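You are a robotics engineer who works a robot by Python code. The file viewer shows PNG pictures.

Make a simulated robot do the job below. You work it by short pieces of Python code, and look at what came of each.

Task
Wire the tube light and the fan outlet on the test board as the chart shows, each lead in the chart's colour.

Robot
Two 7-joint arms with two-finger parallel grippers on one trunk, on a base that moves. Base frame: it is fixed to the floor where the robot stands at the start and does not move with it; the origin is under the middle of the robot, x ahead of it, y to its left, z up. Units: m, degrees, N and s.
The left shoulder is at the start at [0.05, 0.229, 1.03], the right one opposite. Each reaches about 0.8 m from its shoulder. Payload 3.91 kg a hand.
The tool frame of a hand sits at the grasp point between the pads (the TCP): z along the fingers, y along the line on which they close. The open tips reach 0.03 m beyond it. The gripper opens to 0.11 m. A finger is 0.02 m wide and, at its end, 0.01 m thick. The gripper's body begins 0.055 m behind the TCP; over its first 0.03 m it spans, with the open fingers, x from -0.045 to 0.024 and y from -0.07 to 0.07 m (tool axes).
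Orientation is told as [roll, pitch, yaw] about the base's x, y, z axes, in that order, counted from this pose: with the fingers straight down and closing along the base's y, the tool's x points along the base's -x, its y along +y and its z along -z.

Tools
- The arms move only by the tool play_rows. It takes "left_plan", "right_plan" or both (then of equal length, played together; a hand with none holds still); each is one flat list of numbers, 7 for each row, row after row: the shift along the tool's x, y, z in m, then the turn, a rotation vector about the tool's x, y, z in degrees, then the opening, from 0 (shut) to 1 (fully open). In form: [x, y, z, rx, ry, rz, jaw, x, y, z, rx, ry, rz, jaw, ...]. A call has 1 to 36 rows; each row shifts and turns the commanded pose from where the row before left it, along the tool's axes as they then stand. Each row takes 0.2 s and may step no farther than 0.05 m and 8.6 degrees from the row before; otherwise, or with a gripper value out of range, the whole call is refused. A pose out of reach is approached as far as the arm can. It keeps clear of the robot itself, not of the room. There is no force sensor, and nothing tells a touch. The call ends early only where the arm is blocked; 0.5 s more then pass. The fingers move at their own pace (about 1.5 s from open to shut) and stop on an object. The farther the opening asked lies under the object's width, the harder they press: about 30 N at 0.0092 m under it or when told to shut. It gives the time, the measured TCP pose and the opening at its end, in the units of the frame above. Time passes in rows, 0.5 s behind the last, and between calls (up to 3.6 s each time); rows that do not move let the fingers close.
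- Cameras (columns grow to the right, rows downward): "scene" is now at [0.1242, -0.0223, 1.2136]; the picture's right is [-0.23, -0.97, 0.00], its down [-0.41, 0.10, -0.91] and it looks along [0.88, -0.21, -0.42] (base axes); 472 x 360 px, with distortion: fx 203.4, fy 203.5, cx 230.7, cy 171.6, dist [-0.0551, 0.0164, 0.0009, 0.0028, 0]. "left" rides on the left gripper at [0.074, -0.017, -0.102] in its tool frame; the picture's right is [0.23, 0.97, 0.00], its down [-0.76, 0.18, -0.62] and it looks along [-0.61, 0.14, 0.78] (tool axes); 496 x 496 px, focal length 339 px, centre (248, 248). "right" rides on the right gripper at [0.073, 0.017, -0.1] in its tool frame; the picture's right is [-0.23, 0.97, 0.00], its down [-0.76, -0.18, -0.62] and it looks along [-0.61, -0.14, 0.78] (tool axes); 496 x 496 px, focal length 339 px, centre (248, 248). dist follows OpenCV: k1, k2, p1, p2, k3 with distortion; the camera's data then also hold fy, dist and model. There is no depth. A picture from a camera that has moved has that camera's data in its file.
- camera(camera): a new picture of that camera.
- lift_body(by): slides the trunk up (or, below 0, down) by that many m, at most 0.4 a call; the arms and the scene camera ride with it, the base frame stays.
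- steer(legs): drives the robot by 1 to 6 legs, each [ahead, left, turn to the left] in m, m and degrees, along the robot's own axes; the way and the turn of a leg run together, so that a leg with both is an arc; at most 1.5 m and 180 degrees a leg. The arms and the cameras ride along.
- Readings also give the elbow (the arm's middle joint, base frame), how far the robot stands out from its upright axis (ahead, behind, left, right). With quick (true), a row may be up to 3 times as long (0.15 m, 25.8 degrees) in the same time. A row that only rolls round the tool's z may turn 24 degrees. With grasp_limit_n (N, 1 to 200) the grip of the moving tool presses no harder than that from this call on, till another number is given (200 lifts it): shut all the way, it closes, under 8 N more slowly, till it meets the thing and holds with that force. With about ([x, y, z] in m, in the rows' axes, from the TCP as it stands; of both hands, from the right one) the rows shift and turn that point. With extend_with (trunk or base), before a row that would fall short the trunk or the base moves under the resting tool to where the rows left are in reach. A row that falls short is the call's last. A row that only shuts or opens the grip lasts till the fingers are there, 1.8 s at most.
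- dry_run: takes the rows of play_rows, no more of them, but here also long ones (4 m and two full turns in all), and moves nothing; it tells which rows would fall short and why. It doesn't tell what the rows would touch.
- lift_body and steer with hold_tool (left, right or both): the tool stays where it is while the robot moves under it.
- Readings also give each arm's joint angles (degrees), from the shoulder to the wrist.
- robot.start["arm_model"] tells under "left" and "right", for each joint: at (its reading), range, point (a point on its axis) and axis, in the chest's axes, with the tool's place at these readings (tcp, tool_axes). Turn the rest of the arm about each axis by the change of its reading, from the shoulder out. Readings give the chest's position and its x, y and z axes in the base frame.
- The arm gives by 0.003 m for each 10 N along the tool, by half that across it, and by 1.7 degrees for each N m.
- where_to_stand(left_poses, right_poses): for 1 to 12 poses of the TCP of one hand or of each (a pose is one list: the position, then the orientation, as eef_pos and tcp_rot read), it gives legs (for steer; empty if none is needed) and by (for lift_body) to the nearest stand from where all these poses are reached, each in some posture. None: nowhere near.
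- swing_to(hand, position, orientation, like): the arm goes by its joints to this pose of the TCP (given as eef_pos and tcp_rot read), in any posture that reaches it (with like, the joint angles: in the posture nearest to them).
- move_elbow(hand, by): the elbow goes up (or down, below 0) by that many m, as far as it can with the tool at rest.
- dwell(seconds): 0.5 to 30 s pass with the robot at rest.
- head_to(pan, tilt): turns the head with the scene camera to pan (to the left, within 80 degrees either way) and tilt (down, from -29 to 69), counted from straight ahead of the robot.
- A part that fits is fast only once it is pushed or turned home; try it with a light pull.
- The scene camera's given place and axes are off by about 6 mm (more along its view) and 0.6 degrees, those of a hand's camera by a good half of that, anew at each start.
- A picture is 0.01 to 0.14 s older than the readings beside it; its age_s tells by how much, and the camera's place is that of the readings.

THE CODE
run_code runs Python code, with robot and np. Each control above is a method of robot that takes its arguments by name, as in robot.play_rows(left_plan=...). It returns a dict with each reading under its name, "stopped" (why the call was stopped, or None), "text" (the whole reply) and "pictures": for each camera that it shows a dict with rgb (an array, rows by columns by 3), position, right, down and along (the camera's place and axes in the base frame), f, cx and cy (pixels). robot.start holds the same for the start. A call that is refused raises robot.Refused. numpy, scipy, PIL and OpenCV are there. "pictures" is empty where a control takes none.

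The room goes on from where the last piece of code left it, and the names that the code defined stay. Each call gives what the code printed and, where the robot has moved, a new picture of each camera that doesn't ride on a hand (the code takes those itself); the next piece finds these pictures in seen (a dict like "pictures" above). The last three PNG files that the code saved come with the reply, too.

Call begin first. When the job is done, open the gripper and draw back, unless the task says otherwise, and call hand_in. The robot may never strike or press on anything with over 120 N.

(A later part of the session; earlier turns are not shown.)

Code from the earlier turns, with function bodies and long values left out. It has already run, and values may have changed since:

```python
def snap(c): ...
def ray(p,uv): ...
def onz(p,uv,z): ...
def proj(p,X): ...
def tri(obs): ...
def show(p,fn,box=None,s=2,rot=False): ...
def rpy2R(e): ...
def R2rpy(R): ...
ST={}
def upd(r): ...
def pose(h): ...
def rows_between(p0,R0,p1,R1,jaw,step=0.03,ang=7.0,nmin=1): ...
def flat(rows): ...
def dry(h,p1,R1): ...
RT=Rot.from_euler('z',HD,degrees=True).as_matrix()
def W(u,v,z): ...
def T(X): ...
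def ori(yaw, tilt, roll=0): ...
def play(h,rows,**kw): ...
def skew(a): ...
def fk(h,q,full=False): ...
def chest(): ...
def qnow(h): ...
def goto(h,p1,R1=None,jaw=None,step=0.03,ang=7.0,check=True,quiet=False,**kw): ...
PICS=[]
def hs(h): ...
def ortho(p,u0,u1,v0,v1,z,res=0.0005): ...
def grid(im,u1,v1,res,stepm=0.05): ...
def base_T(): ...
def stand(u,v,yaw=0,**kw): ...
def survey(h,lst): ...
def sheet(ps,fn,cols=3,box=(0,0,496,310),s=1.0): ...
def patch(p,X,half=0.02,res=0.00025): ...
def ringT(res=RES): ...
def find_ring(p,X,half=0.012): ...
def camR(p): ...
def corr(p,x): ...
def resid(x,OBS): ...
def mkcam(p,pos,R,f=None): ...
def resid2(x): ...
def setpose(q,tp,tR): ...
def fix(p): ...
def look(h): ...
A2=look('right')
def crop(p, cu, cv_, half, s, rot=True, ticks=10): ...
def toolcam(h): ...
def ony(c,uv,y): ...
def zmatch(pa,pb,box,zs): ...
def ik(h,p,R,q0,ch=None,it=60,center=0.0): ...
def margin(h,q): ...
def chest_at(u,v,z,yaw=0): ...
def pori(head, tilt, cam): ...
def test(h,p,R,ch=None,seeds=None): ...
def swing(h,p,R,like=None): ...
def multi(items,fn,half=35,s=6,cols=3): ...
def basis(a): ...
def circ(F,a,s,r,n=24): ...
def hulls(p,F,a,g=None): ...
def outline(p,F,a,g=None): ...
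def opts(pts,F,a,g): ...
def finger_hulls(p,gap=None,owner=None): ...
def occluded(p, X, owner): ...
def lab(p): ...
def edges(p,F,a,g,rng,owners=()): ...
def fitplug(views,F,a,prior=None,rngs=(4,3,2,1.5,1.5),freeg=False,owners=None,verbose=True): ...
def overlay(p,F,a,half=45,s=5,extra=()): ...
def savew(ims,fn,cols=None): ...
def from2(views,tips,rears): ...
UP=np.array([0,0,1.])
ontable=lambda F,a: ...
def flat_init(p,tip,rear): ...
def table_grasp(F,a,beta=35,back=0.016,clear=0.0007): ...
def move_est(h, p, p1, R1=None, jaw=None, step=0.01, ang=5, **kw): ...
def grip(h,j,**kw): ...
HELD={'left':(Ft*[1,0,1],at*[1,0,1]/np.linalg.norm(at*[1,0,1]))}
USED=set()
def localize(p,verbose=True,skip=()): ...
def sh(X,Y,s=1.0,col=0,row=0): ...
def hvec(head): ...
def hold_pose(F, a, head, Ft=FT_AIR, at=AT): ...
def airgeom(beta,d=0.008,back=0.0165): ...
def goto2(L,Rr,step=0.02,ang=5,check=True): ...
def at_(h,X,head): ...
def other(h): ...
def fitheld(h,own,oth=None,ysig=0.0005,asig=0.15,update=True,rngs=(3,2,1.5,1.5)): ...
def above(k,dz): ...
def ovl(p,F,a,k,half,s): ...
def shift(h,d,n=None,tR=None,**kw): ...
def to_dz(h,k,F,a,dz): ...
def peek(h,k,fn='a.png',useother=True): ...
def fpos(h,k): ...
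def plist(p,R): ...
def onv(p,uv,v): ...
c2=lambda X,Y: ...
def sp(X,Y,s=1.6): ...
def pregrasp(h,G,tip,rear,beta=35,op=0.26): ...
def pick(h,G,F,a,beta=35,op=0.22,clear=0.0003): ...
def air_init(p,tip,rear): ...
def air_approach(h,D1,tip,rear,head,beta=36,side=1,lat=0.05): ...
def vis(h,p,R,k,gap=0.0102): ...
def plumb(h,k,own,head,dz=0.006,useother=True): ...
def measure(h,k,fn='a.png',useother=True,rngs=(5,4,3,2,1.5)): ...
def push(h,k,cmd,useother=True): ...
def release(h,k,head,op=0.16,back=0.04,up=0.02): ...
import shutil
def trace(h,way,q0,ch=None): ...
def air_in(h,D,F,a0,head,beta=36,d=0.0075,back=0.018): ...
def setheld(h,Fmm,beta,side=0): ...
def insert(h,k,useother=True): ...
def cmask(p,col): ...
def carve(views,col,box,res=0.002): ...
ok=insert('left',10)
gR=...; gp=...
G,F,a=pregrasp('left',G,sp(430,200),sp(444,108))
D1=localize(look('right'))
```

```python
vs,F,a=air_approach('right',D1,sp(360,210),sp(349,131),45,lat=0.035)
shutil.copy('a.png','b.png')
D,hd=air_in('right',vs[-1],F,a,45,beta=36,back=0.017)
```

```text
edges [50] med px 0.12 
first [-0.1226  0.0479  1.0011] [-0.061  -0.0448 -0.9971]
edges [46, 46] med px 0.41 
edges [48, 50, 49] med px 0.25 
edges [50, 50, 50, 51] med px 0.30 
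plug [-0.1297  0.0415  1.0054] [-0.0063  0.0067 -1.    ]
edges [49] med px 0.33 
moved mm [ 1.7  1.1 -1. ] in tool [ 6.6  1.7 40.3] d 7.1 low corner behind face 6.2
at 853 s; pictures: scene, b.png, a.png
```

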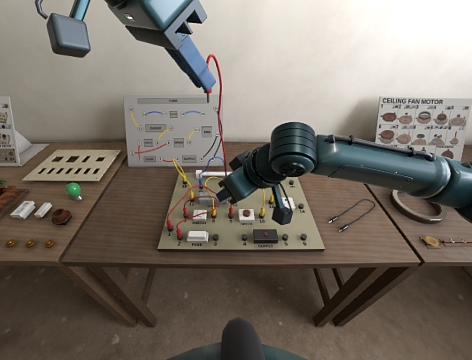

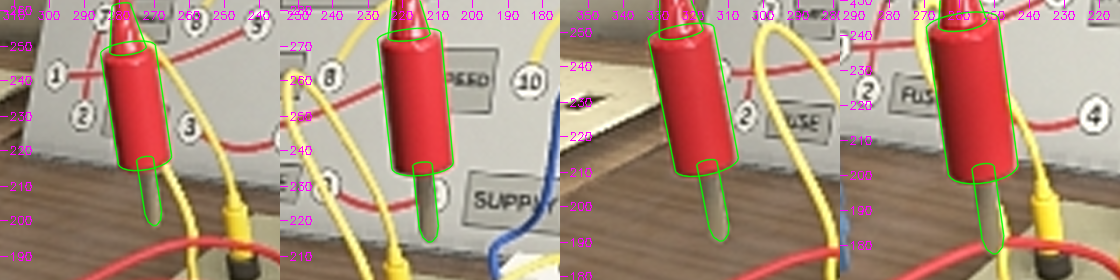

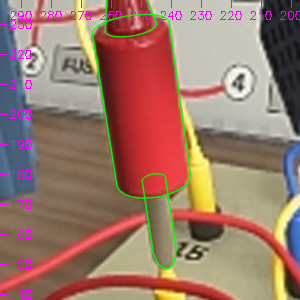

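```python
grip('right',0.0);HELD['right']=hd;setheld('left',[5.2,0.1,40.7],35.3,0.5)
print(vis('right',*at_('right',W(-0.14,-0.035,0.91),58),3))
goto2(at_('left',W(-0.145,0.12,1.14),-42),at_('right',W(-0.14,-0.03,1.01),52))
goto2(at_('left',W(-0.135,0.085,0.96),-33),at_('right',W(-0.14,-0.04,0.96),58))
goto2(at_('left',above(3,0.012),-30),at_('right',W(-0.14,-0.035,0.91),58),step=0.012)
own,oth,F,a=measure('left',3)
sheet([own,oth],'b.png',cols=2,s=1.1)
```

```text
right gap 0.0107
(np.float64(1.0), array([297., 142.]))
left [-0.1595  0.135   1.1761] err [ 0.2  2.  -0.1] 0.0102 [108.8, 50.9, -84.1, 121.8, 93.1, -70.6, 33.0]
right [-0.1552 -0.0443  1.0459] err [-3.4  1.4 -0.4] 0.0107 [79.7, 48.0, -78.8, 124.6, 70.3, -63.4, 26.9]
left [-0.1489  0.0937  0.9942] err [ 1.5 -2.5 -2. ] 0.0102 [88.0, 41.5, -99.1, 124.7, 52.3, -61.5, 60.7]
right [-0.1479 -0.0569  0.9953] err [ 1.8 -1.4 -1. ] 0.0107 [73.3, 50.3, -81.7, 120.4, 70.4, -55.5, 13.8]
left [-0.141   0.085   0.8966] err [-0.8  1.2  2. ] 0.0102 [75.5, 36.4, -103.9, 115.7, 35.9, -57.0, 67.4]
right [-0.1497 -0.0512  0.9478] err [ 0.2 -0.3  1.5] 0.0107 [67.6, 48.8, -84.2, 118.3, 63.2, -51.4, 14.6]
localize [3, 4] d [ 0.8 -0.7  0.1  0.1 -0.3  0.4] px 0.05
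localize [3, 4] d [-0.6  0.1 -0.3 -0.2  0.4  0.7] px 0.06
edges [34, 31] med px 0.19 
left held [ 5.3 -0.2 40.4] beta 36.0 side 0.5 tip [14.7 -0.  53.3] was [14.4  0.2 53.8]
tip - socket (mm, T) [-2.01  0.98 13.98] axis tilt [-0.6  0.4]
at 861 s; pictures: scene, a.png, b.png
```

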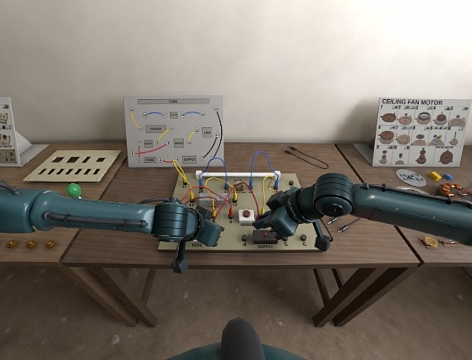

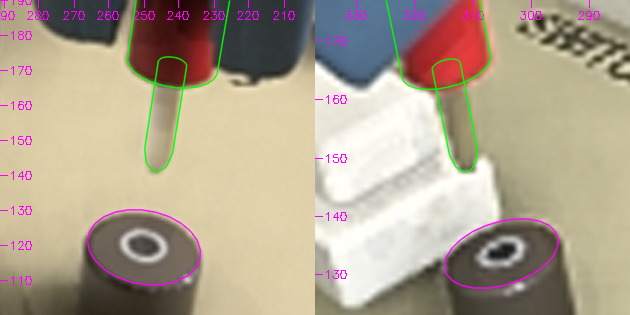

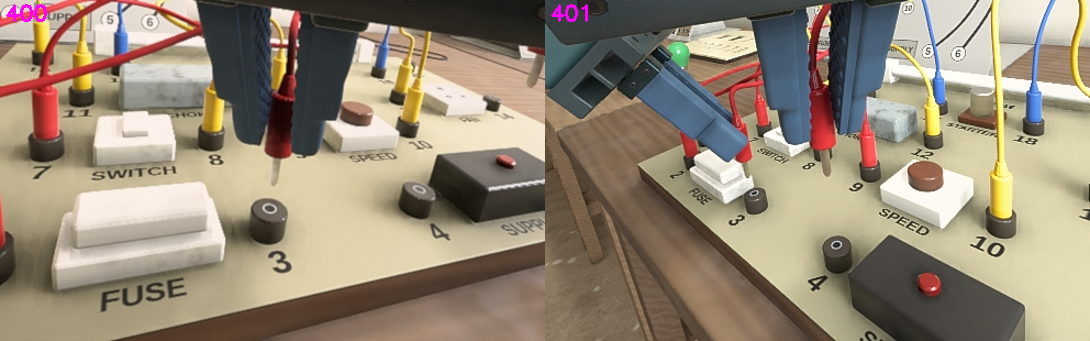

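```python
ok=insert('left',3);print(ok)
if ok:
    shutil.copy('b.png','c.png')
    release('left',3,-30)
    goto('left',W(-0.2,0.11,0.94),pori(-35,33,'low'),step=0.015,quiet=True)
    goto('left',W(-0.2,0.085,0.95),pori(-50,31,'low'),jaw=0.8,step=0.015,quiet=True)
    goto('right',*at_('right',above(4,0.05),32),step=0.012,quiet=True)
    goto('right',*at_('right',above(4,0.012),30),step=0.012)
    own,oth,F,a=measure('right',4)
    own,oth,F,a=plumb('right',4,own,30)
    sheet([own,oth],'b.png',cols=2,s=1.0)
```

```text
tip-socket [-2.  1. 14.] tilt [-0.6  0.4]
tip-socket [-0.5  0.2  3.7] tilt [-0.6  0.4]
entered: F [ 0.  -0.4 12.2]
cmd>reached ['8.5>11.7', '4.5>6.7', '0.5>5.3', '-2.5>3.0', '-4.5>1.5', '-6.0>0.2', '-7.5>0.2']
light pull: F [-1.   0.8  0.7]
localize [4] d [-0.1 -0.5  1.1 -0.5  0.  -0. ] px 0.03
localize [4] d [-0.1 -0.6 -0.5 -0.4  0.2 -0.1] px 0.02
F - socket (mm,T) [-0.77  0.38  1.12]
True
left gap 0.0175
right T [-0.1398 -0.0223  0.8948] err [-2.2 -1.7  0.2] rot 0.13 gap 0.0107 q [58.4, 36.3, -84.8, 115.5, 31.8, -65.3, 55.4]
localize [4] d [ 0.3  0.1  0.4  0.1 -0.1  0. ] px 0.01
localize [4] d [-0.3 -0.1 -0.1 -0.   0.2 -0.2] px 0.02
edges [33, 16] med px 0.17 
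right held [ 7.9  0.4 37.6] beta 36.2 side -0.5 tip [17.3  0.3 50.5] was [16.1  0.  53.2]
tip - socket (mm, T) [-2.48 -2.19 13.6 ] axis tilt [ 0.7 -0.2]
localize [4] d [ 0.3  0.3  0.5  0.1 -0.1  0. ] px 0.02
localize [4] d [-0.3 -0.1 -0.  -0.   0.2 -0.2] px 0.01
edges [31, 17] med px 0.12 
right held [ 7.6  0.3 37.8] beta 35.1 side -0.6 tip [16.8  0.2 50.9] was [17.3  0.3 50.5]
tip - socket (mm, T) [-0.37  0.63  5.01] axis tilt [1.2 0.2]
at 880 s; pictures: scene, c.png, a.png, b.png
```

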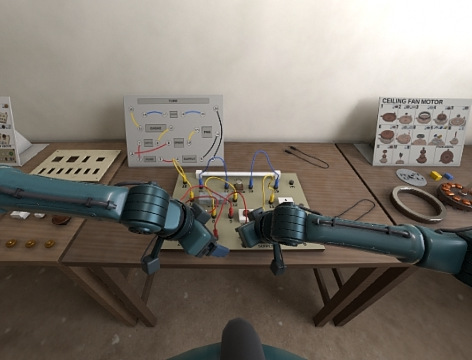

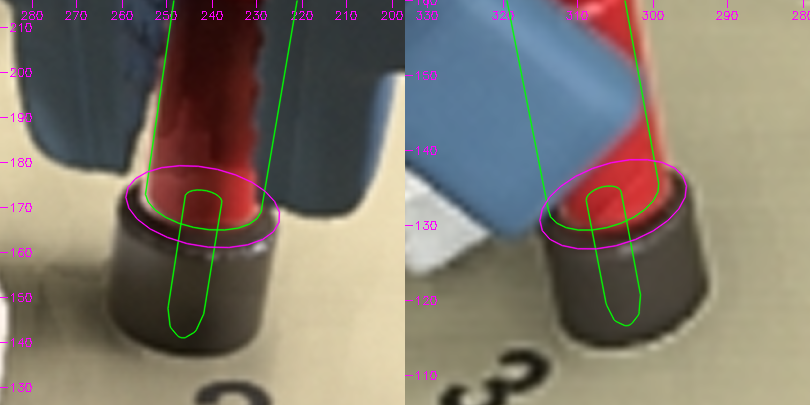

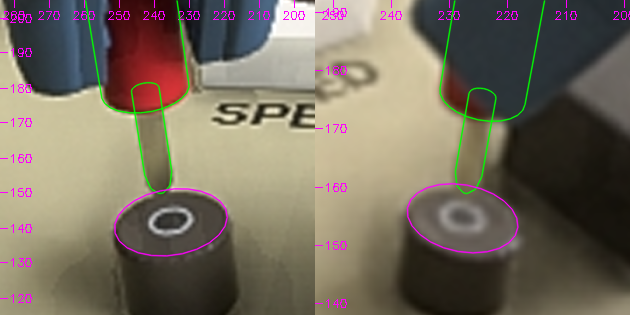

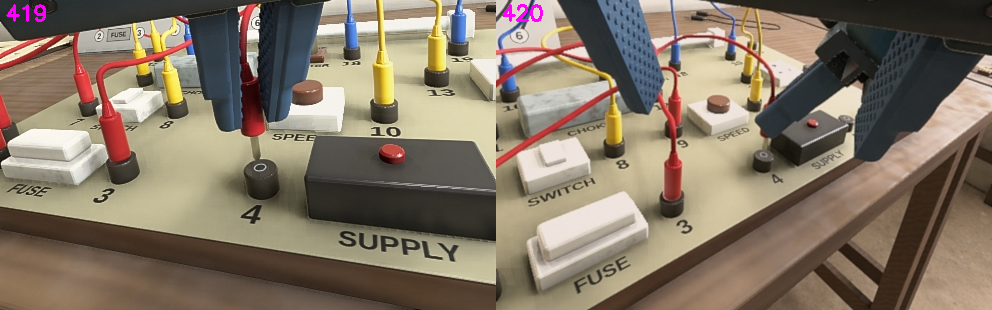

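```python
setheld('right',[7.7,0.35,37.7],35.7,-0.5)
ok=insert('right',4);print(ok)
```

```text
tip-socket [-0.7  0.5  5. ] tilt [0.6 0. ]
tip-socket [0.4 0.6 2.9] tilt [0.5 0. ]
tip-socket [-1.  -0.6  3.2] tilt [0.6 0. ]
tip-socket [0.4 0.8 1.8] tilt [0.6 0. ]
tip-socket [ 0.3 -0.6  4. ] tilt [0.6 0. ]
tip-socket [0.1 0.8 3. ] tilt [ 0.6 -0. ]
tip-socket [ 0.3 -0.2  3.9] tilt [0.6 0. ]
entered: F [-0.5 -0.5 13. ]
cmd>reached ['8.5>9.4', '4.5>6.8', '0.5>5.0', '-2.5>1.2', '-4.5>0.2', '-6.0>0.0']
light pull: F [-0.8 -0.3  0.2]
localize: no rings
localize: no rings
F - socket (mm,T) [-0.94 -0.56  0.01]
True
at 893 s; pictures: scene, a.png, b.png
```

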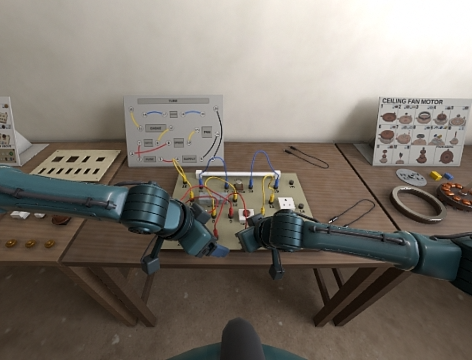

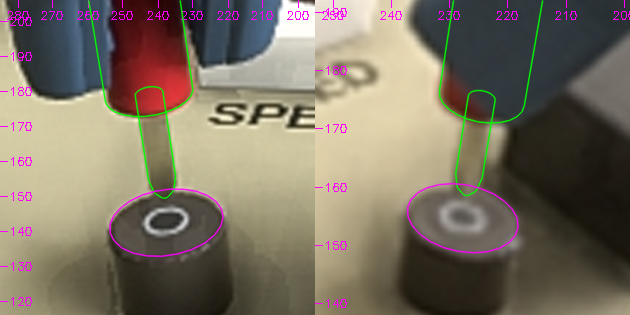

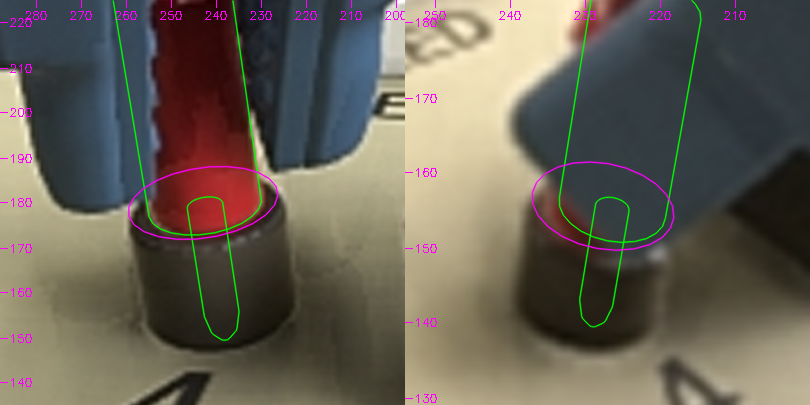

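```python
grip('right',0.15);USED.add(4);shift('right',0.016*UP-0.003*hvec(30),n=3);shift('right',-0.04*hvec(20)+0.02*UP,n=4)
goto('left',W(-0.22,0.17,1.08),pori(-45,25,'low'),step=0.02,quiet=True)
goto('right',W(-0.21,-0.08,1.0),pori(30,25,'low'),jaw=0.6,step=0.02,quiet=True)
goto('right',W(-0.15,-0.2,1.1),ori(20,12),quiet=True)
S=snap('scene');show(S,'a.png',box=(140,140,400,290),s=3.5)
im1=grid(ortho(fix(PICS[24]),-0.15,0.1,-0.53,-0.25,0.803,0.0005),0.1,-0.25,0.0005)
im2=grid(ortho(A2,0.2,0.45,-0.46,-0.18,0.803,0.0005),0.45,-0.18,0.0005)
savew([im1[:500,:560],im2[:500,:560]],'b.png')
```

```text
right gap 0.0165
at 901 s; pictures: scene, a.png, b.png
```

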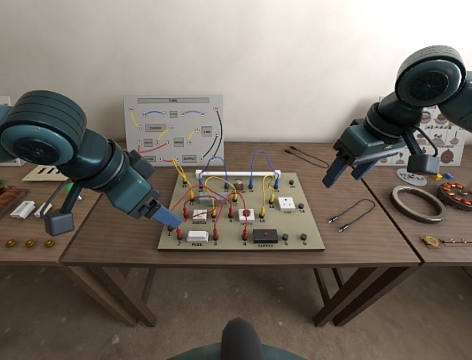

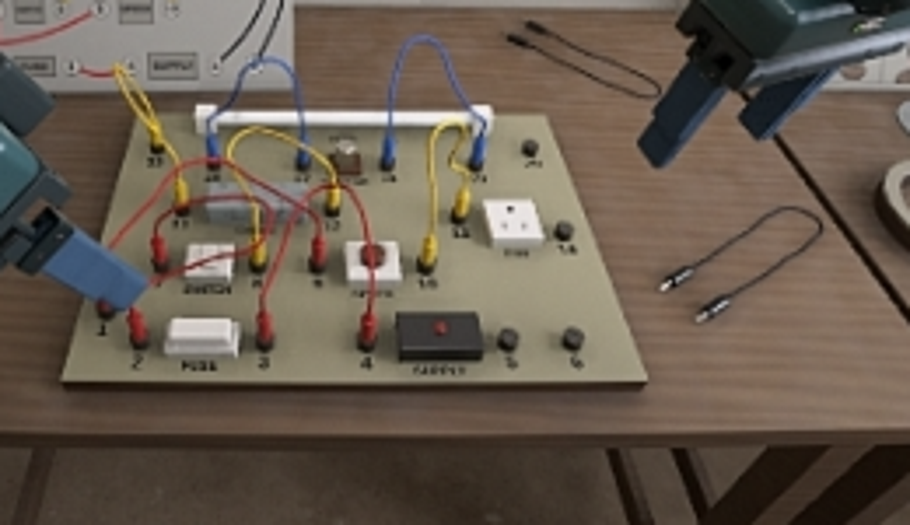

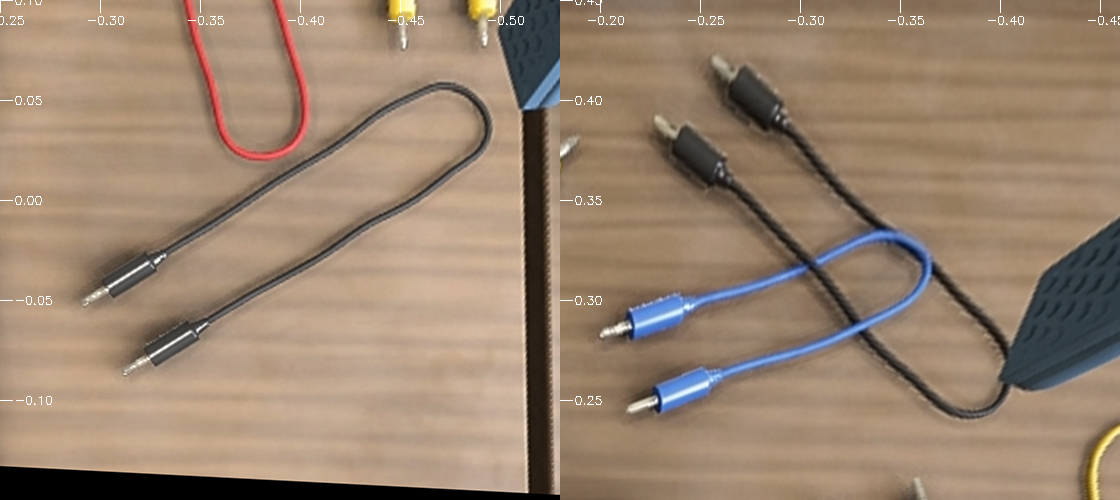

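```python
gp,gR=table_grasp(W(-0.045,-0.303,0.806),hvec(123))
for st in [(-0.55,-0.35,1.19,0),(-0.55,-0.42,1.19,10),(-0.55,-0.3,1.19,10)]:
    print(st);trace('right',[(W(-0.1,-0.4,1.1),ori(10,10)),(W(-0.04,-0.35,1.0),ori(-55,-20)),(gp+0.08*UP,gR),(gp,gR)],[85,50,-85,110,70,-80,60],chest_at(*st))
```

```text
(-0.55, -0.35, 1.19, 0)
    [ 89.  14. -91.  68. 109. -82. 108.] margin 31 |q6|min 82 elbow [-0.19 -0.63  1.19]
    [ 66.   3. -67.  32. 114. -90.  79.] margin 25 |q6|min 82 elbow [-0.21 -0.58  1.07]
    [ 64.  -8. -61.   7. 105. -91.  62.] margin -1 |q6|min 90 elbow [-0.22 -0.52  1.06]
(-0.55, -0.42, 1.19, 10)
    [ 89.  19. -91.  73. 108. -79. 117.] margin 31 |q6|min 79 elbow [-0.15 -0.66  1.19]
    [ 62.  13. -64.  47. 113. -81.  89.] margin 34 |q6|min 77 elbow [-0.18 -0.64  1.05]
    [ 58.   2. -57.  25. 105. -84.  74.] margin 23 |q6|min 82 elbow [-0.2  -0.59  1.04]
(-0.55, -0.3, 1.19, 10)
    [ 90.  38. -93.  86. 109. -80. 111.] margin 28 |q6|min 80 elbow [-0.18 -0.65  1.19]
    [ 60.  31. -65.  59. 119. -85.  85.] margin 30 |q6|min 79 elbow [-0.2  -0.61  1.06]
    [ 53.  22. -59.  44. 110. -87.  74.] margin 28 |q6|min 86 elbow [-0.21 -0.57  1.02]
at 901 s; pictures: none, as the robot has not moved
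```

```python
stand(-0.53,-0.3,10)
upd(robot.head_to(pan=-10,tilt=45))
goto('right',W(-0.07,-0.4,1.08),ori(5,5),quiet=True)
goto('right',W(-0.04,-0.35,1.0),ori(-55,-20),quiet=True)
upd(robot.move_elbow(hand='right',by=-0.05))
goto('right',gp+0.08*UP,gR,jaw=0.6)
G=look('right');show(G,'a.png',box=(0,0,496,330),s=1.6,rot=True);print(T(ST['right_elbow']))
```

```text
stand (array([-0.526 , -0.2973]), 9.6) None chest [-0.53   -0.2999  1.1984]
right T [-0.0263 -0.331   0.9063] err [0.1 1.2 0.2] rot 0.30 gap 0.0666 q [48.5, 27.7, -46.6, 64.7, 104.1, -90.8, 90.2]
[-0.2023 -0.6067  1.0232]
at 913 s; pictures: scene, a.png
```

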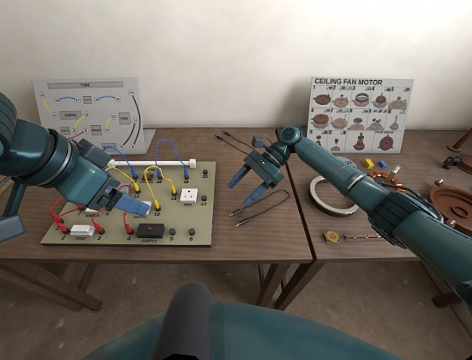

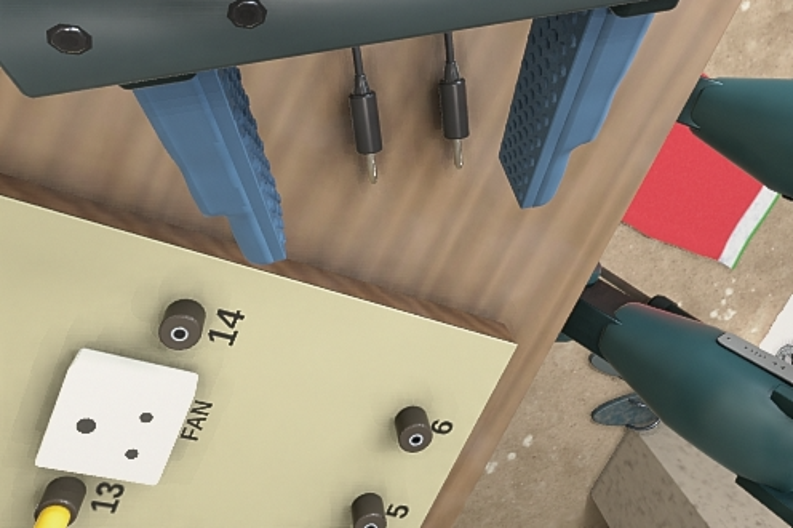

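```python
G,F,a=pregrasp('right',localize(G),sp(374,183),sp(362,94))
```

```text
localize [6, 14] d [ 0.2 -0.7 -0.5 -0.3  0.3 -0.8] px 0.04
edges [51] med px 0.31 
plug [-0.0446 -0.3033  0.8059] head 121.5
right T [-0.0266 -0.3337  0.8547] err [-0.3 -0.6 -1.4] rot 0.43 gap 0.0284 q [45.7, 25.4, -47.1, 57.8, 102.2, -88.5, 83.2]
edges [46] med px 0.10 
plug [-0.0446 -0.3027  0.8059] head 121.6
at 915 s; pictures: scene, b.png
```

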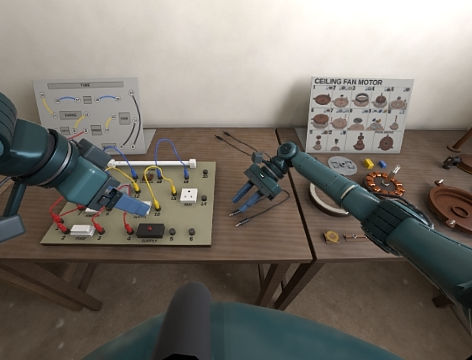

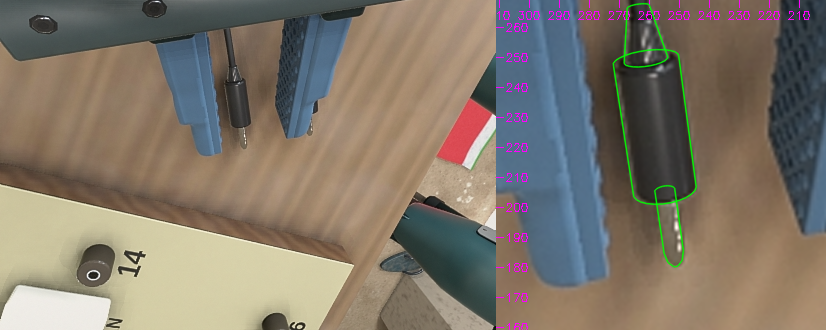

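```python
pick('right',G,F,a,clear=0.0008);shutil.copy('b.png','a.png')
assert ST['right_finger_gap']>0.009
goto('right',W(-0.02,-0.36,1.02),ori(-55,-25),step=0.015,ang=4,quiet=True)
goto('right',W(-0.02,-0.38,1.24),ori(-20,5),step=0.015,ang=4,quiet=True)
goto('right',W(-0.07,-0.38,1.33),ori(45,30),step=0.015,ang=4,quiet=True)
stand(-0.56,-0.2,0)
upd(robot.head_to(pan=0,tilt=38))
goto('right',*at_('right',W(-0.11,-0.27,1.29),50),step=0.015,ang=4)
goto('left',W(-0.18,-0.14,1.04),pori(-45,35,'low'),jaw=0.7)
upd(robot.dwell(seconds=4))
D1=localize(look('left'));show(D1,'b.png',box=(0,0,496,330),s=1.6,rot=True)
```

```text
edges [43] med px 0.16 
corner z 0.8014 in tool [ 3.1 -2.2 40.8] [ 0.5789 -0.0067  0.8154]
right gap 0.0103
right T [-0.0271 -0.3319  0.8571] err [-1.9  0.   0.7] rot 0.00 gap 0.0103 q [45.6, 25.3, -46.6, 58.4, 101.4, -88.4, 84.4]
stand (array([-0.5646, -0.1988]), -0.10000000000000142) None chest [-0.5642 -0.2011  1.1981]
right T [-0.1224 -0.2847  1.3262] err [1.5 1.1 1.1] rot 0.18 gap 0.0103 q [118.2, 38.6, -72.4, 97.9, 108.1, -85.9, 18.5]
left T [-0.1845 -0.1394  1.0421] err [-4.2  1.7  2.1] rot 0.25 gap 0.0766 q [96.6, 45.4, -97.1, 135.1, 64.5, -61.4, 52.7]
localize [6, 14] d [ 0.8 -0.   0.   0.2 -0.2  0.4] px 0.05
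at 940 s; pictures: scene, a.png, b.png
```

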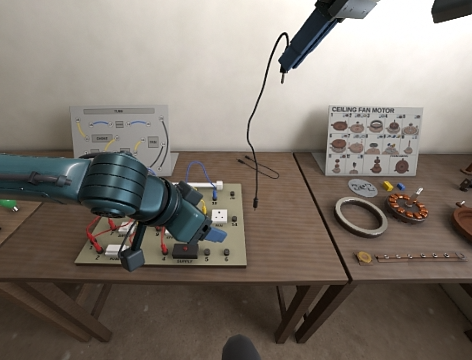

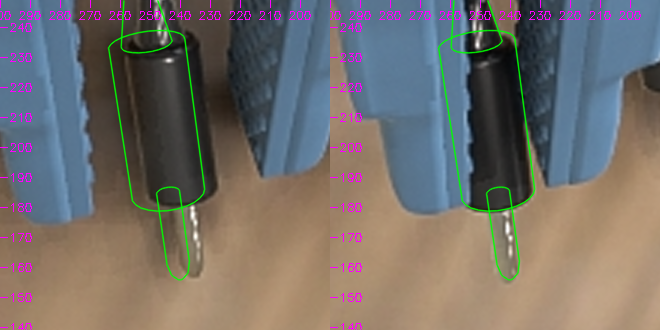

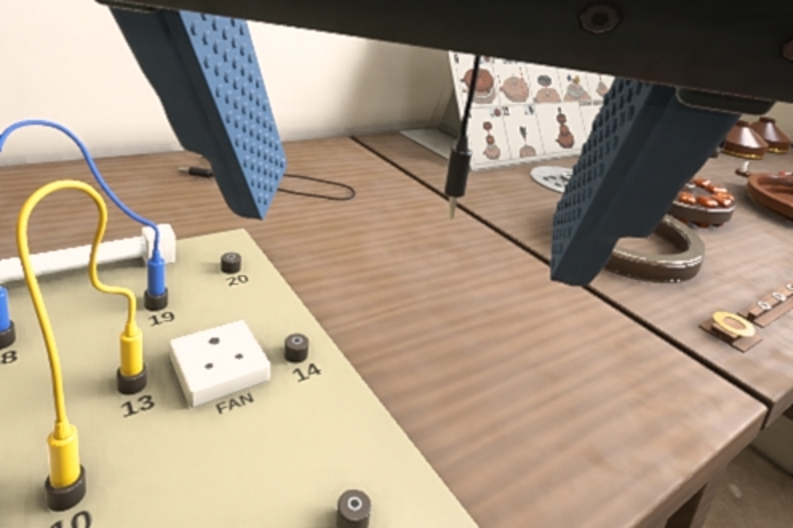

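```python
vs,F,a=air_approach('left',D1,sp(451,220),sp(461,151),-25,lat=0.035)
shutil.copy('a.png','b.png')
D,hd=air_in('left',vs[-1],F,a,-25,beta=36,back=0.0165)
```

```text
edges [45] med px 0.12 
first [-0.0511 -0.2811  0.9554] [ 0.1283 -0.1382 -0.9821]
edges [43, 3] med px 0.16 
edges [46, 4, 10] med px 0.15 
edges [49, 7, 6, 22] med px 0.20 
plug [-0.0565 -0.2761  0.9578] [-0.0077 -0.0125 -0.9999]
edges [13] med px 0.07 
moved mm [4.  0.1 0. ] in tool [ 2.4  0.2 39.5] d 4.5 low corner behind face 3.2
at 950 s; pictures: scene, b.png, a.png
```

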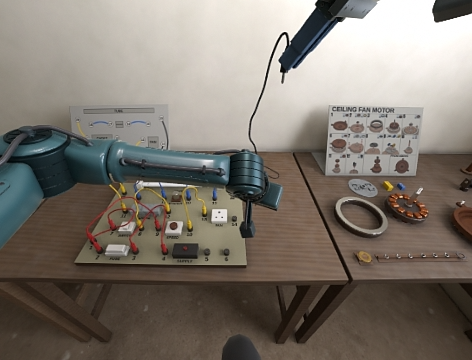

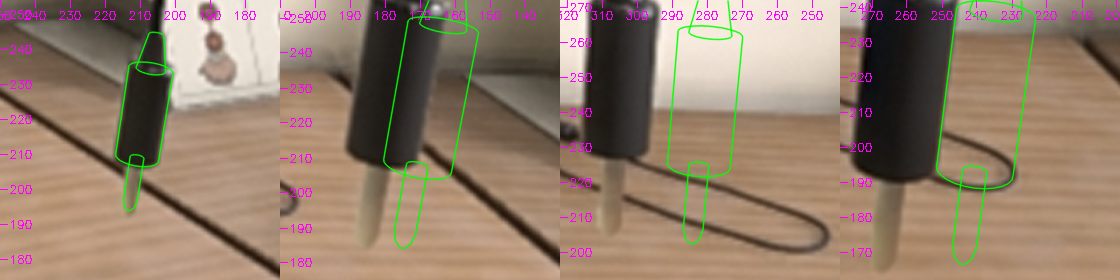

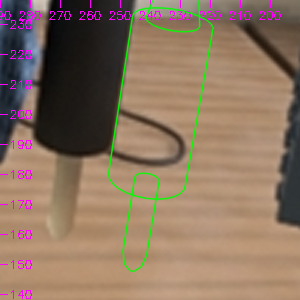

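```python
shift('left',-0.035*hvec(-25),n=6)
t,e=tri(list(zip(vs,[(212.5,194),(185,183),(308,205),(267,165)])));print(T(t),e)
F,a=fitplug(vs,t+0.016*UP,-UP,owners=[[v] for v in vs],rngs=(5,3,2,1.5));print(T(F),a@RT)
gp,gR=hold_pose(F,a,-25,*airgeom(36));goto('left',gp-0.04*hvec(-25),gR,step=0.01,quiet=True);upd(robot.dwell(seconds=2))
D=localize(look('left'));vs2=vs[1:]+[D];F,a=fitplug(vs2,F,a,owners=[[v] for v in vs2],rngs=(5,3,2,1.5));print(T(F),a@RT)
savew([overlay(p,F,a,40,3.5) for p in vs2],'b.png')
D,hd=air_in('left',D,F,a,-25,beta=36,back=0.0165)
```

```text
[-0.077  -0.2581  0.9528] [0.0016 0.0011 0.0004 0.0001]
edges [47, 46, 44, 49] med px 0.43 
[-0.0748 -0.2583  0.9679] [-0.0036 -0.0161 -0.9999]
localize [14] d [ 0.4 -0.8  0.8 -0.6 -0.7 -0.4] px 0.04
edges [44, 45, 51, 9] med px 0.32 
[-0.0744 -0.2584  0.9676] [-0.0141 -0.0177 -0.9997]
edges [9] med px 0.05 
moved mm [-1.5  0.4  0. ] in tool [ 5.8  2.2 38.2] d 7.9 low corner behind face 4.2
at 958 s; pictures: scene, b.png, a.png
```

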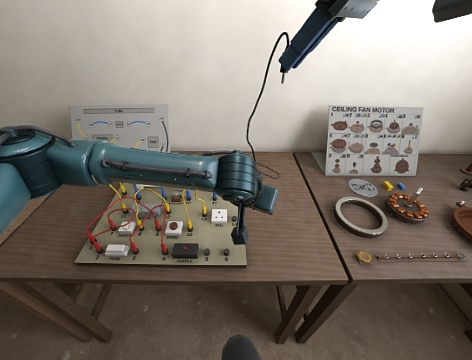

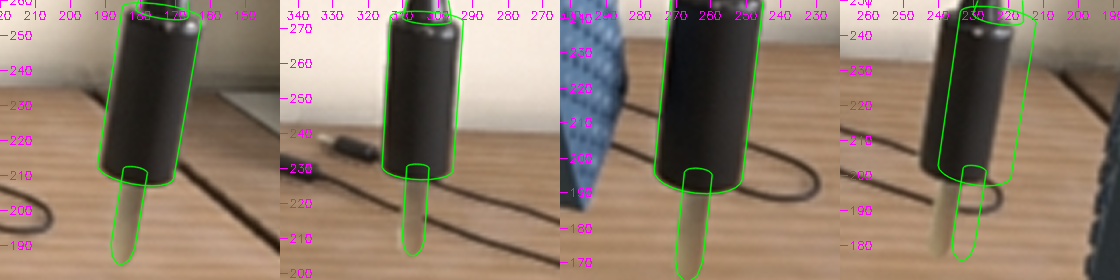

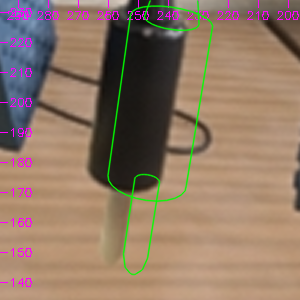

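```python
shift('left',-0.05*hvec(-25),n=8);upd(robot.dwell(seconds=6))
Da=look('left');upd(robot.dwell(seconds=0.5));Db=look('left')
def blobtip(p,X,half=30):
    return crop(p,*np.round(proj(p,X)[0]),half,4)[0]
lv=np.cross(UP,hvec(-25));vs=[]
gp,gR=hold_pose(F,-UP,-25,*airgeom(36))
for off in (-0.07*hvec(-25)+0.03*lv,-0.07*hvec(-25)-0.03*lv,-0.04*hvec(-25)):
    goto('left',gp+off+0.003*UP,gR,jaw=1.0 if abs(off@lv)>0.01 else 0.4,step=0.02,quiet=True);upd(robot.dwell(seconds=1.0));vs.append(localize(look('left'),verbose=False))
F,a=fitplug(vs,F+0.003*lv,-UP,owners=[[v] for v in vs],rngs=(8,6,4,3,2,1.5));print(T(F),a@RT)
savew([overlay(p,F,a,40,3.5) for p in [Da,Db]+vs],'b.png')
```

```text
edges [49, 50, 44] med px 0.45 
[-0.0717 -0.2556  0.967 ] [-0.0252  0.0062 -0.9997]
at 972 s; pictures: scene, b.png
```

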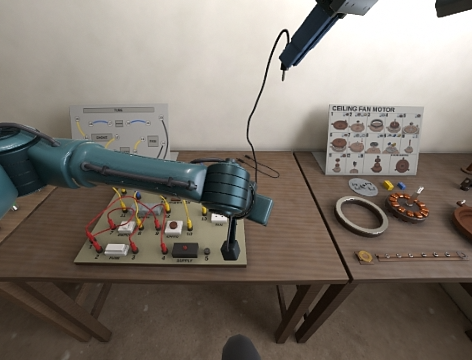

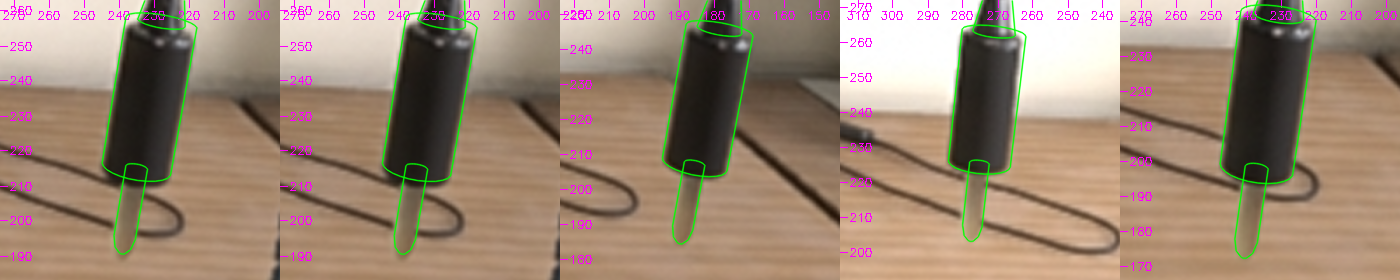

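```python
D,hd=air_in('left',vs[-1],F,a,-25,beta=36,back=0.0165)
```

```text
edges [44] med px 0.33 
moved mm [ 1.4 -0.7 -0.9] in tool [ 2.5 -1.1 41.6] d 3.4 low corner behind face 5.1
at 975 s; pictures: scene, a.png
```

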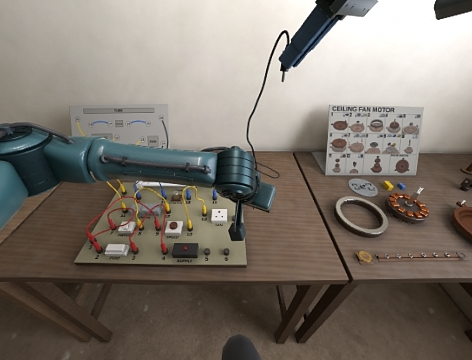

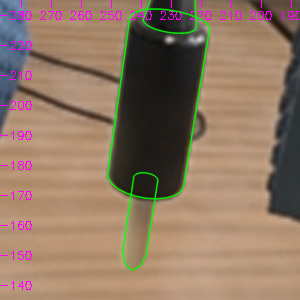

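```python
dd=0.002*hvec(-25);shift('left',dd,n=2);upd(robot.dwell(seconds=0.7))
grip('left',0.0);setheld('left',[5.2,0.1,39.3],36,0.5);setheld('right',[4.0,0.4,38.7],35,-0.3)
assert ST['left_finger_gap']>0.009
print(vis('left',*at_('left',W(-0.11,-0.15,0.91),-10),14))
goto2(at_('left',W(-0.11,-0.17,0.99),-15),at_('right',W(-0.04,-0.29,1.17),65))
goto2(at_('left',W(-0.11,-0.15,0.95),-10),at_('right',W(0.0,-0.23,0.97),80))
goto2(at_('left',W(-0.11,-0.15,0.91),-10),at_('right',above(14,0.012),80),step=0.012)
own,oth,F,a=measure('right',14)
sheet([own,oth],'b.png',cols=2,s=1.1)
```

```text
left gap 0.0109
(np.float64(1.0), array([192., 153.]))
left [-0.127  -0.1644  1.0237] err [ 1.2  0.2 -1.2] 0.0108 [92.9, 29.6, -96.2, 123.4, 53.6, -78.7, 84.1]
right [-0.0484 -0.3076  1.2048] err [-1.   0.1  0.8] 0.0103 [102.0, 41.5, -76.4, 92.0, 107.2, -76.5, -10.8]
left [-0.1293 -0.1457  0.9846] err [-0.5  1.  -0.3] 0.0108 [87.8, 31.1, -99.7, 124.0, 45.9, -79.4, 89.5]
right [-0.0047 -0.2479  1.0033] err [-1.8  1.3 -0.7] 0.0103 [80.6, 29.8, -81.9, 78.3, 101.7, -62.8, -36.5]
left [-0.1278 -0.1484  0.9471] err [ 0.2 -2.   2.2] 0.0108 [85.1, 29.9, -104.0, 121.8, 40.6, -76.5, 91.8]
right [ 0.0008 -0.2285  0.895 ] err [ 1.6 -1.4  2.6] 0.0103 [71.4, 23.5, -85.5, 68.7, 99.1, -53.8, -44.0]
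localize [5, 14, 20] d [ 0.7 -0.2 -0.5  0.4  0.4 -0.1] px 0.04
localize [5, 6, 14] d [ 0.7 -0.3  0.6 -0.2 -0.9  0.4] px 0.06
edges [31, 29] med px 0.25 
right held [ 4.   0.5 39.3] beta 36.0 side -0.0 tip [13.5  0.5 52.2] was [13.2  0.3 51.8]
tip - socket (mm, T) [ 1.99 -0.35 13.76] axis tilt [-0.5 -1. ]
at 985 s; pictures: scene, a.png, b.png
```

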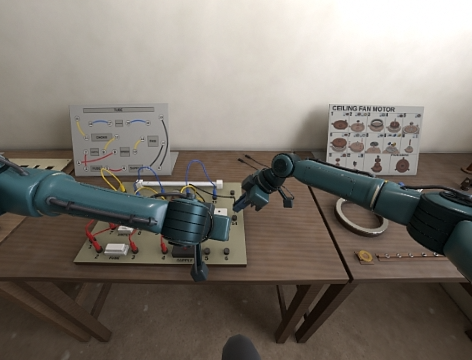

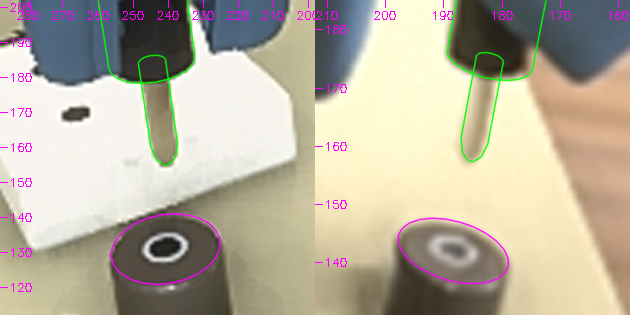

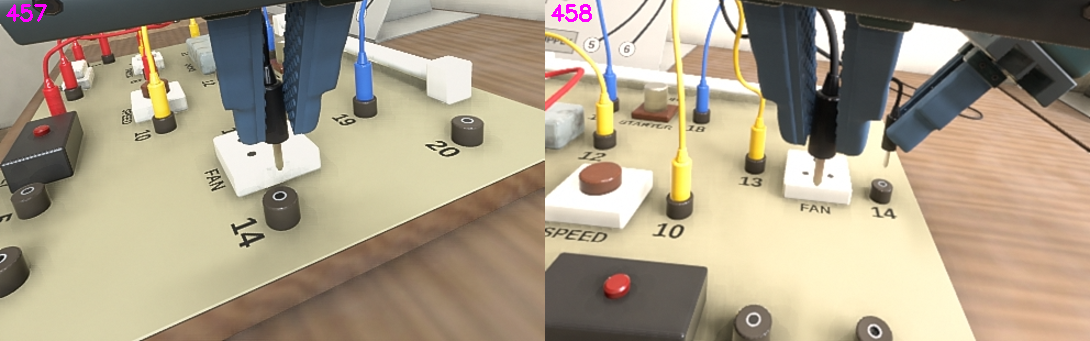

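```python
setheld('right',[4.1,0.5,39.0],35.4,-0.2)
ok=insert('right',14);print(ok)
if ok:
    shutil.copy('b.png','c.png')
    release('right',14,80)
    goto('right',W(-0.03,-0.3,0.93),pori(82,33,'low'),step=0.015,quiet=True)
    goto('right',W(-0.10,-0.275,0.94),pori(88,31,'low'),jaw=0.8,step=0.015,quiet=True)
    goto('left',*at_('left',above(5,0.012),-5),step=0.012)
    own,oth,F,a=measure('left',5)
    own,oth,F,a=plumb('left',5,own,-5)
    sheet([own,oth],'b.png',cols=2,s=1.0)
```

```text
tip-socket [ 2.1 -0.4 14. ] tilt [-0.2 -0.4]
tip-socket [ 0.3 -0.3  1.7] tilt [-0.2 -0.4]
entered: F [-0.  -0.5 12.2]
cmd>reached ['8.5>9.5', '4.5>6.5', '0.5>5.0', '-2.5>1.4', '-4.5>0.3', '-6.0>0.3']
light pull: F [-0.1 -0.5  0.4]
localize [5, 20] d [ 1.2  0.2 -0.   0.4  0.4 -0.8] px 0.03
localize [5] d [-0.1 -0.4 -0.  -0.2  0.1 -0. ] px 0.01
F - socket (mm,T) [-0.17 -0.47  0.37]
True
right gap 0.0174
left T [-0.1396 -0.1272  0.8916] err [-0.5  1.9 -1.6] rot 0.22 gap 0.0106 q [77.4, 31.2, -107.7, 120.8, 30.6, -77.5, 98.2]
localize [5, 6] d [ 1.   0.   1.1 -0.3 -0.2  0.3] px 0.02
localize [5, 6] d [ 0.3  0.   0.2  0.2 -0.2  0.1] px 0.05
edges [33, 20] med px 0.25 
left held [ 7.1  0.1 36.9] beta 36.2 side 0.3 tip [16.6  0.2 49.8] was [14.6  0.2 52.2]
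tip - socket (mm, T) [-3.27  3.05 11.95] axis tilt [-0.2  0. ]
localize [5, 6] d [ 0.4 -0.4  0.3 -0.2 -0.1  0.1] px 0.02
localize [5, 6] d [ 0.3 -0.   0.2  0.2 -0.2  0.2] px 0.05
edges [33, 21] med px 0.20 
left held [ 7.1  0.1 36.9] beta 36.6 side 0.3 tip [16.6  0.2 49.8] was [16.6  0.2 49.8]
tip - socket (mm, T) [-0.7  -2.34  6.76] axis tilt [-0.6 -0. ]
at 1002 s; pictures: scene, c.png, a.png, b.png
```

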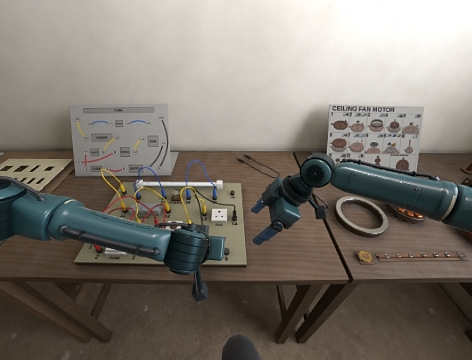

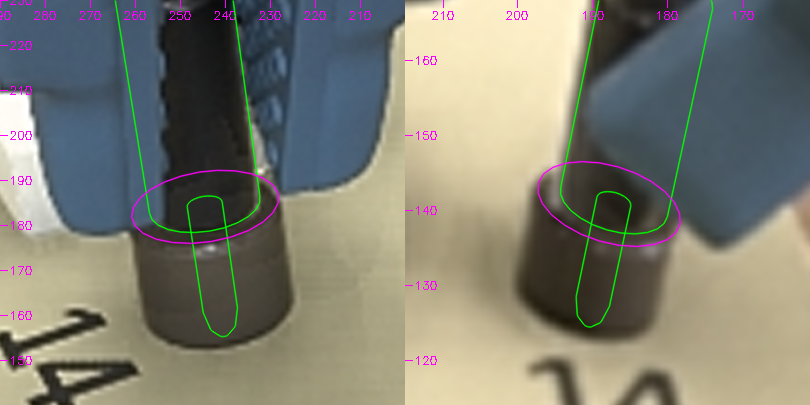

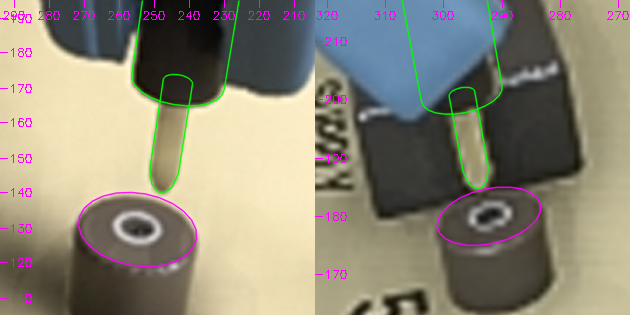

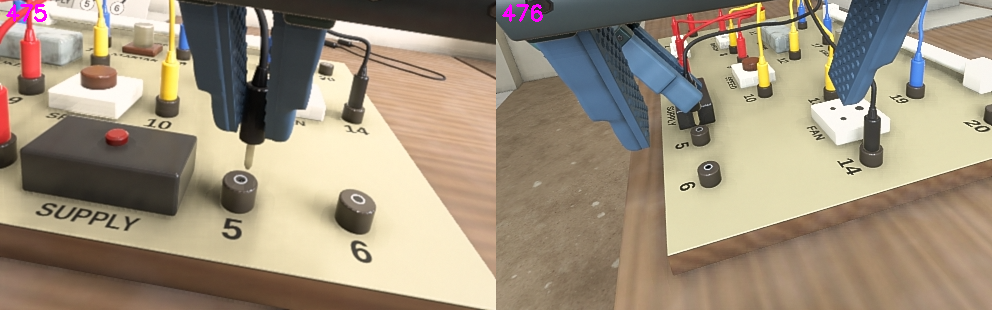

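```python
ok=insert('left',5);print(ok)
if ok:
    grip('left',0.15);USED.add(5);shift('left',0.016*UP-0.003*hvec(-5),n=3);shift('left',-0.04*hvec(-5)+0.02*UP,n=4)
    goto('right',W(-0.1,-0.36,1.08),pori(70,22,'low'),step=0.02,quiet=True)
    goto('left',W(-0.21,-0.11,1.02),pori(-10,25,'low'),jaw=0.6,step=0.02,quiet=True)
    goto('left',W(-0.2,0.03,1.15),pori(-30,20,'low'),quiet=True)
    S=snap('scene');show(S,'a.png',box=(70,140,300,280),s=4)
    gp,gR=table_grasp(W(0.372,-0.237,0.806),hvec(47))
    for st in [(-0.38,0.0,1.15,20),(-0.38,-0.05,1.17,20),(-0.39,-0.03,1.15,10)]:
        print(st);trace('right',[(W(0.05,-0.35,1.1),ori(0,10)),(W(0.22,-0.32,1.02),ori(-100,-15)),(W(0.3,-0.3,0.98),ori(-130,-40)),(gp+0.08*UP,gR),(gp,gR)],[85,50,-85,110,70,-80,60],chest_at(*st))
```

```text
tip-socket [-0.7 -2.3  6.8] tilt [-0.6 -0. ]
tip-socket [-0.3  1.   2.9] tilt [-0.6 -0. ]
tip-socket [-0.2 -0.5  2.9] tilt [-0.6 -0.1]
entered: F [ 0.4 -0.1 12. ]
cmd>reached ['8.5>9.8', '4.5>6.9', '0.5>5.3', '-2.5>2.8', '-4.5>0.4', '-6.0>-0.1']
light pull: F [-0.5  0.2  0.1]
localize [6] d [ 0.1 -0.2  0.4 -0.1 -0.   0. ] px 0.01
localize [6] d [-0.4 -0.4 -0.6 -0.4  0.2  0.1] px 0.02
F - socket (mm,T) [-0.56  0.21  0.14]
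True
left gap 0.0161
(-0.38, 0.0, 1.15, 20)
    [-33. 113.  20.  78. 126. -74. 113.] margin 27 |q6|min 74 elbow [-0.08 -0.43  1.25]
    [-52. 109.  32.  73. 141. -45. 125.] margin 14 |q6|min 45 elbow [-0.07 -0.44  1.2 ]
    [-66. 111.  50.  68. 164. -28.  95.] margin -1 |q6|min 28 elbow [-0.05 -0.42  1.19]
    [-66. 107.  56.  74. 164. -20.  80.] margin -1 |q6|min 20 elbow [-0.06 -0.44  1.18]
(-0.38, -0.05, 1.17, 20)
    [ 69.  73. -56.  83.  94. -93. 129.] margin 11 |q6|min 93 elbow [-0.06 -0.49  1.14]
    [ 63.  74. -63.  78. 104. -55. 145.] margin 25 |q6|min 55 elbow [-0.06 -0.49  1.13]
    [ 49.  62. -55.  65. 116. -36. 128.] margin 27 |q6|min 36 elbow [-0.04 -0.45  1.07]
    [ 36.  49. -34.  53. 107. -40. 116.] margin 45 |q6|min 36 elbow [-0.05 -0.41  1.01]
(-0.39, -0.03, 1.15, 10)
    [ 99.  56. -95.  68. 107. -87. 121.] margin 13 |q6|min 87 elbow [-0.07 -0.46  1.18]
    [ 80.  56. -77.  62. 108. -59. 139.] margin 30 |q6|min 59 elbow [-0.07 -0.46  1.12]
    [ 61.  43. -56.  48. 109. -47. 123.] margin 34 |q6|min 47 elbow [-0.06 -0.41  1.05]
    [ 54.  31. -36.  31. 100. -50. 107.] margin 29 |q6|min 47 elbow [-0.05 -0.36  1.  ]
at 1020 s; pictures: scene, b.png, a.png
```

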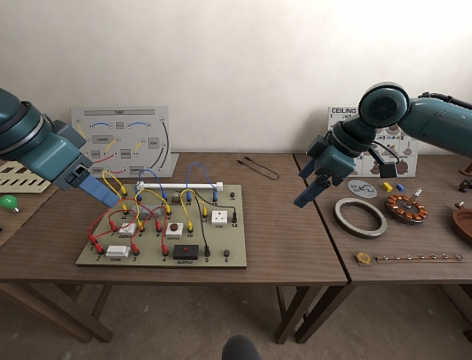

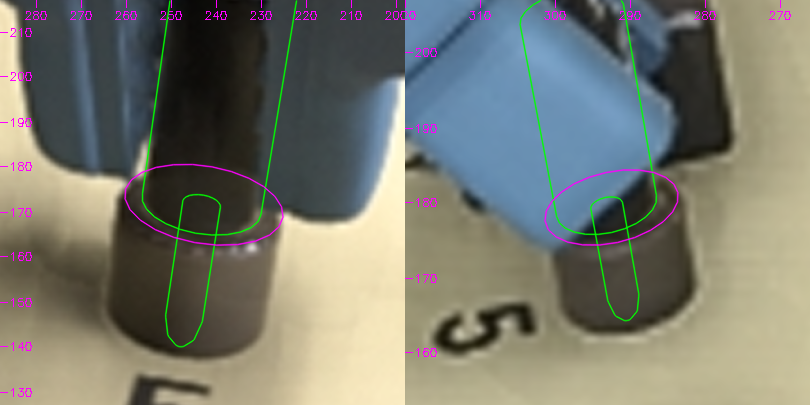

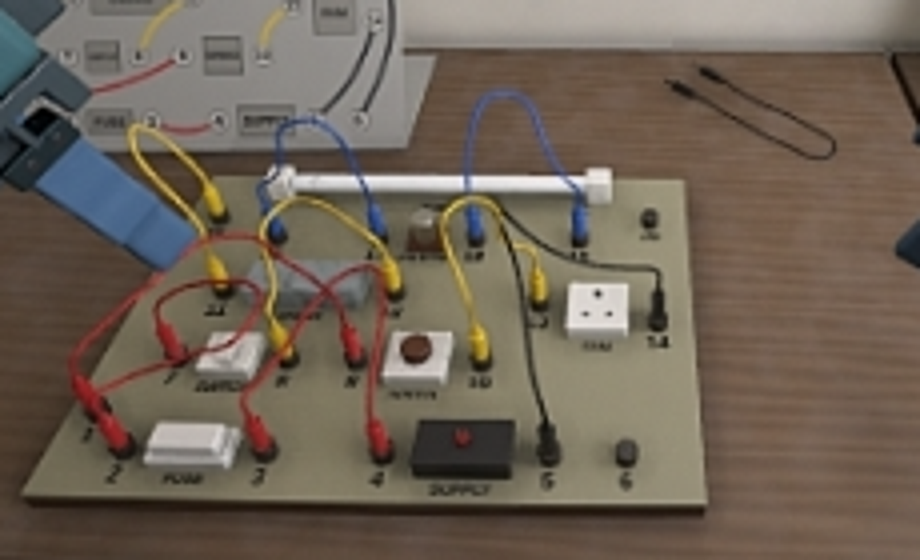

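```python
goto('right',W(-0.12,-0.42,1.12),ori(20,12),quiet=True)
stand(-0.39,-0.07,17)
upd(robot.lift_body(by=-0.03))
upd(robot.head_to(pan=-30,tilt=45))
goto('right',W(0.18,-0.32,1.05),ori(-40,0),quiet=True)
goto('right',W(0.24,-0.31,1.02),ori(-100,-15),quiet=True)
goto('right',W(0.3,-0.3,0.98),ori(-130,-40),quiet=True)
goto('right',gp+0.08*UP,gR,jaw=0.55)
G=look('right');show(G,'a.png',box=(0,0,496,330),s=1.6,rot=True);print(T(ST['right_elbow']))
```

```text
stand (array([-0.3916, -0.0697]), 16.4) None chest [-0.3914 -0.0674  1.2051]
right T [ 0.3483 -0.2616  0.904 ] err [ 0.3  0.9 -2.1] rot 0.41 gap 0.0607 q [62.0, 53.9, -73.0, 57.3, 124.4, -33.1, 122.8]
[-0.0386 -0.4493  1.0897]
at 1036 s; pictures: scene, a.png
```

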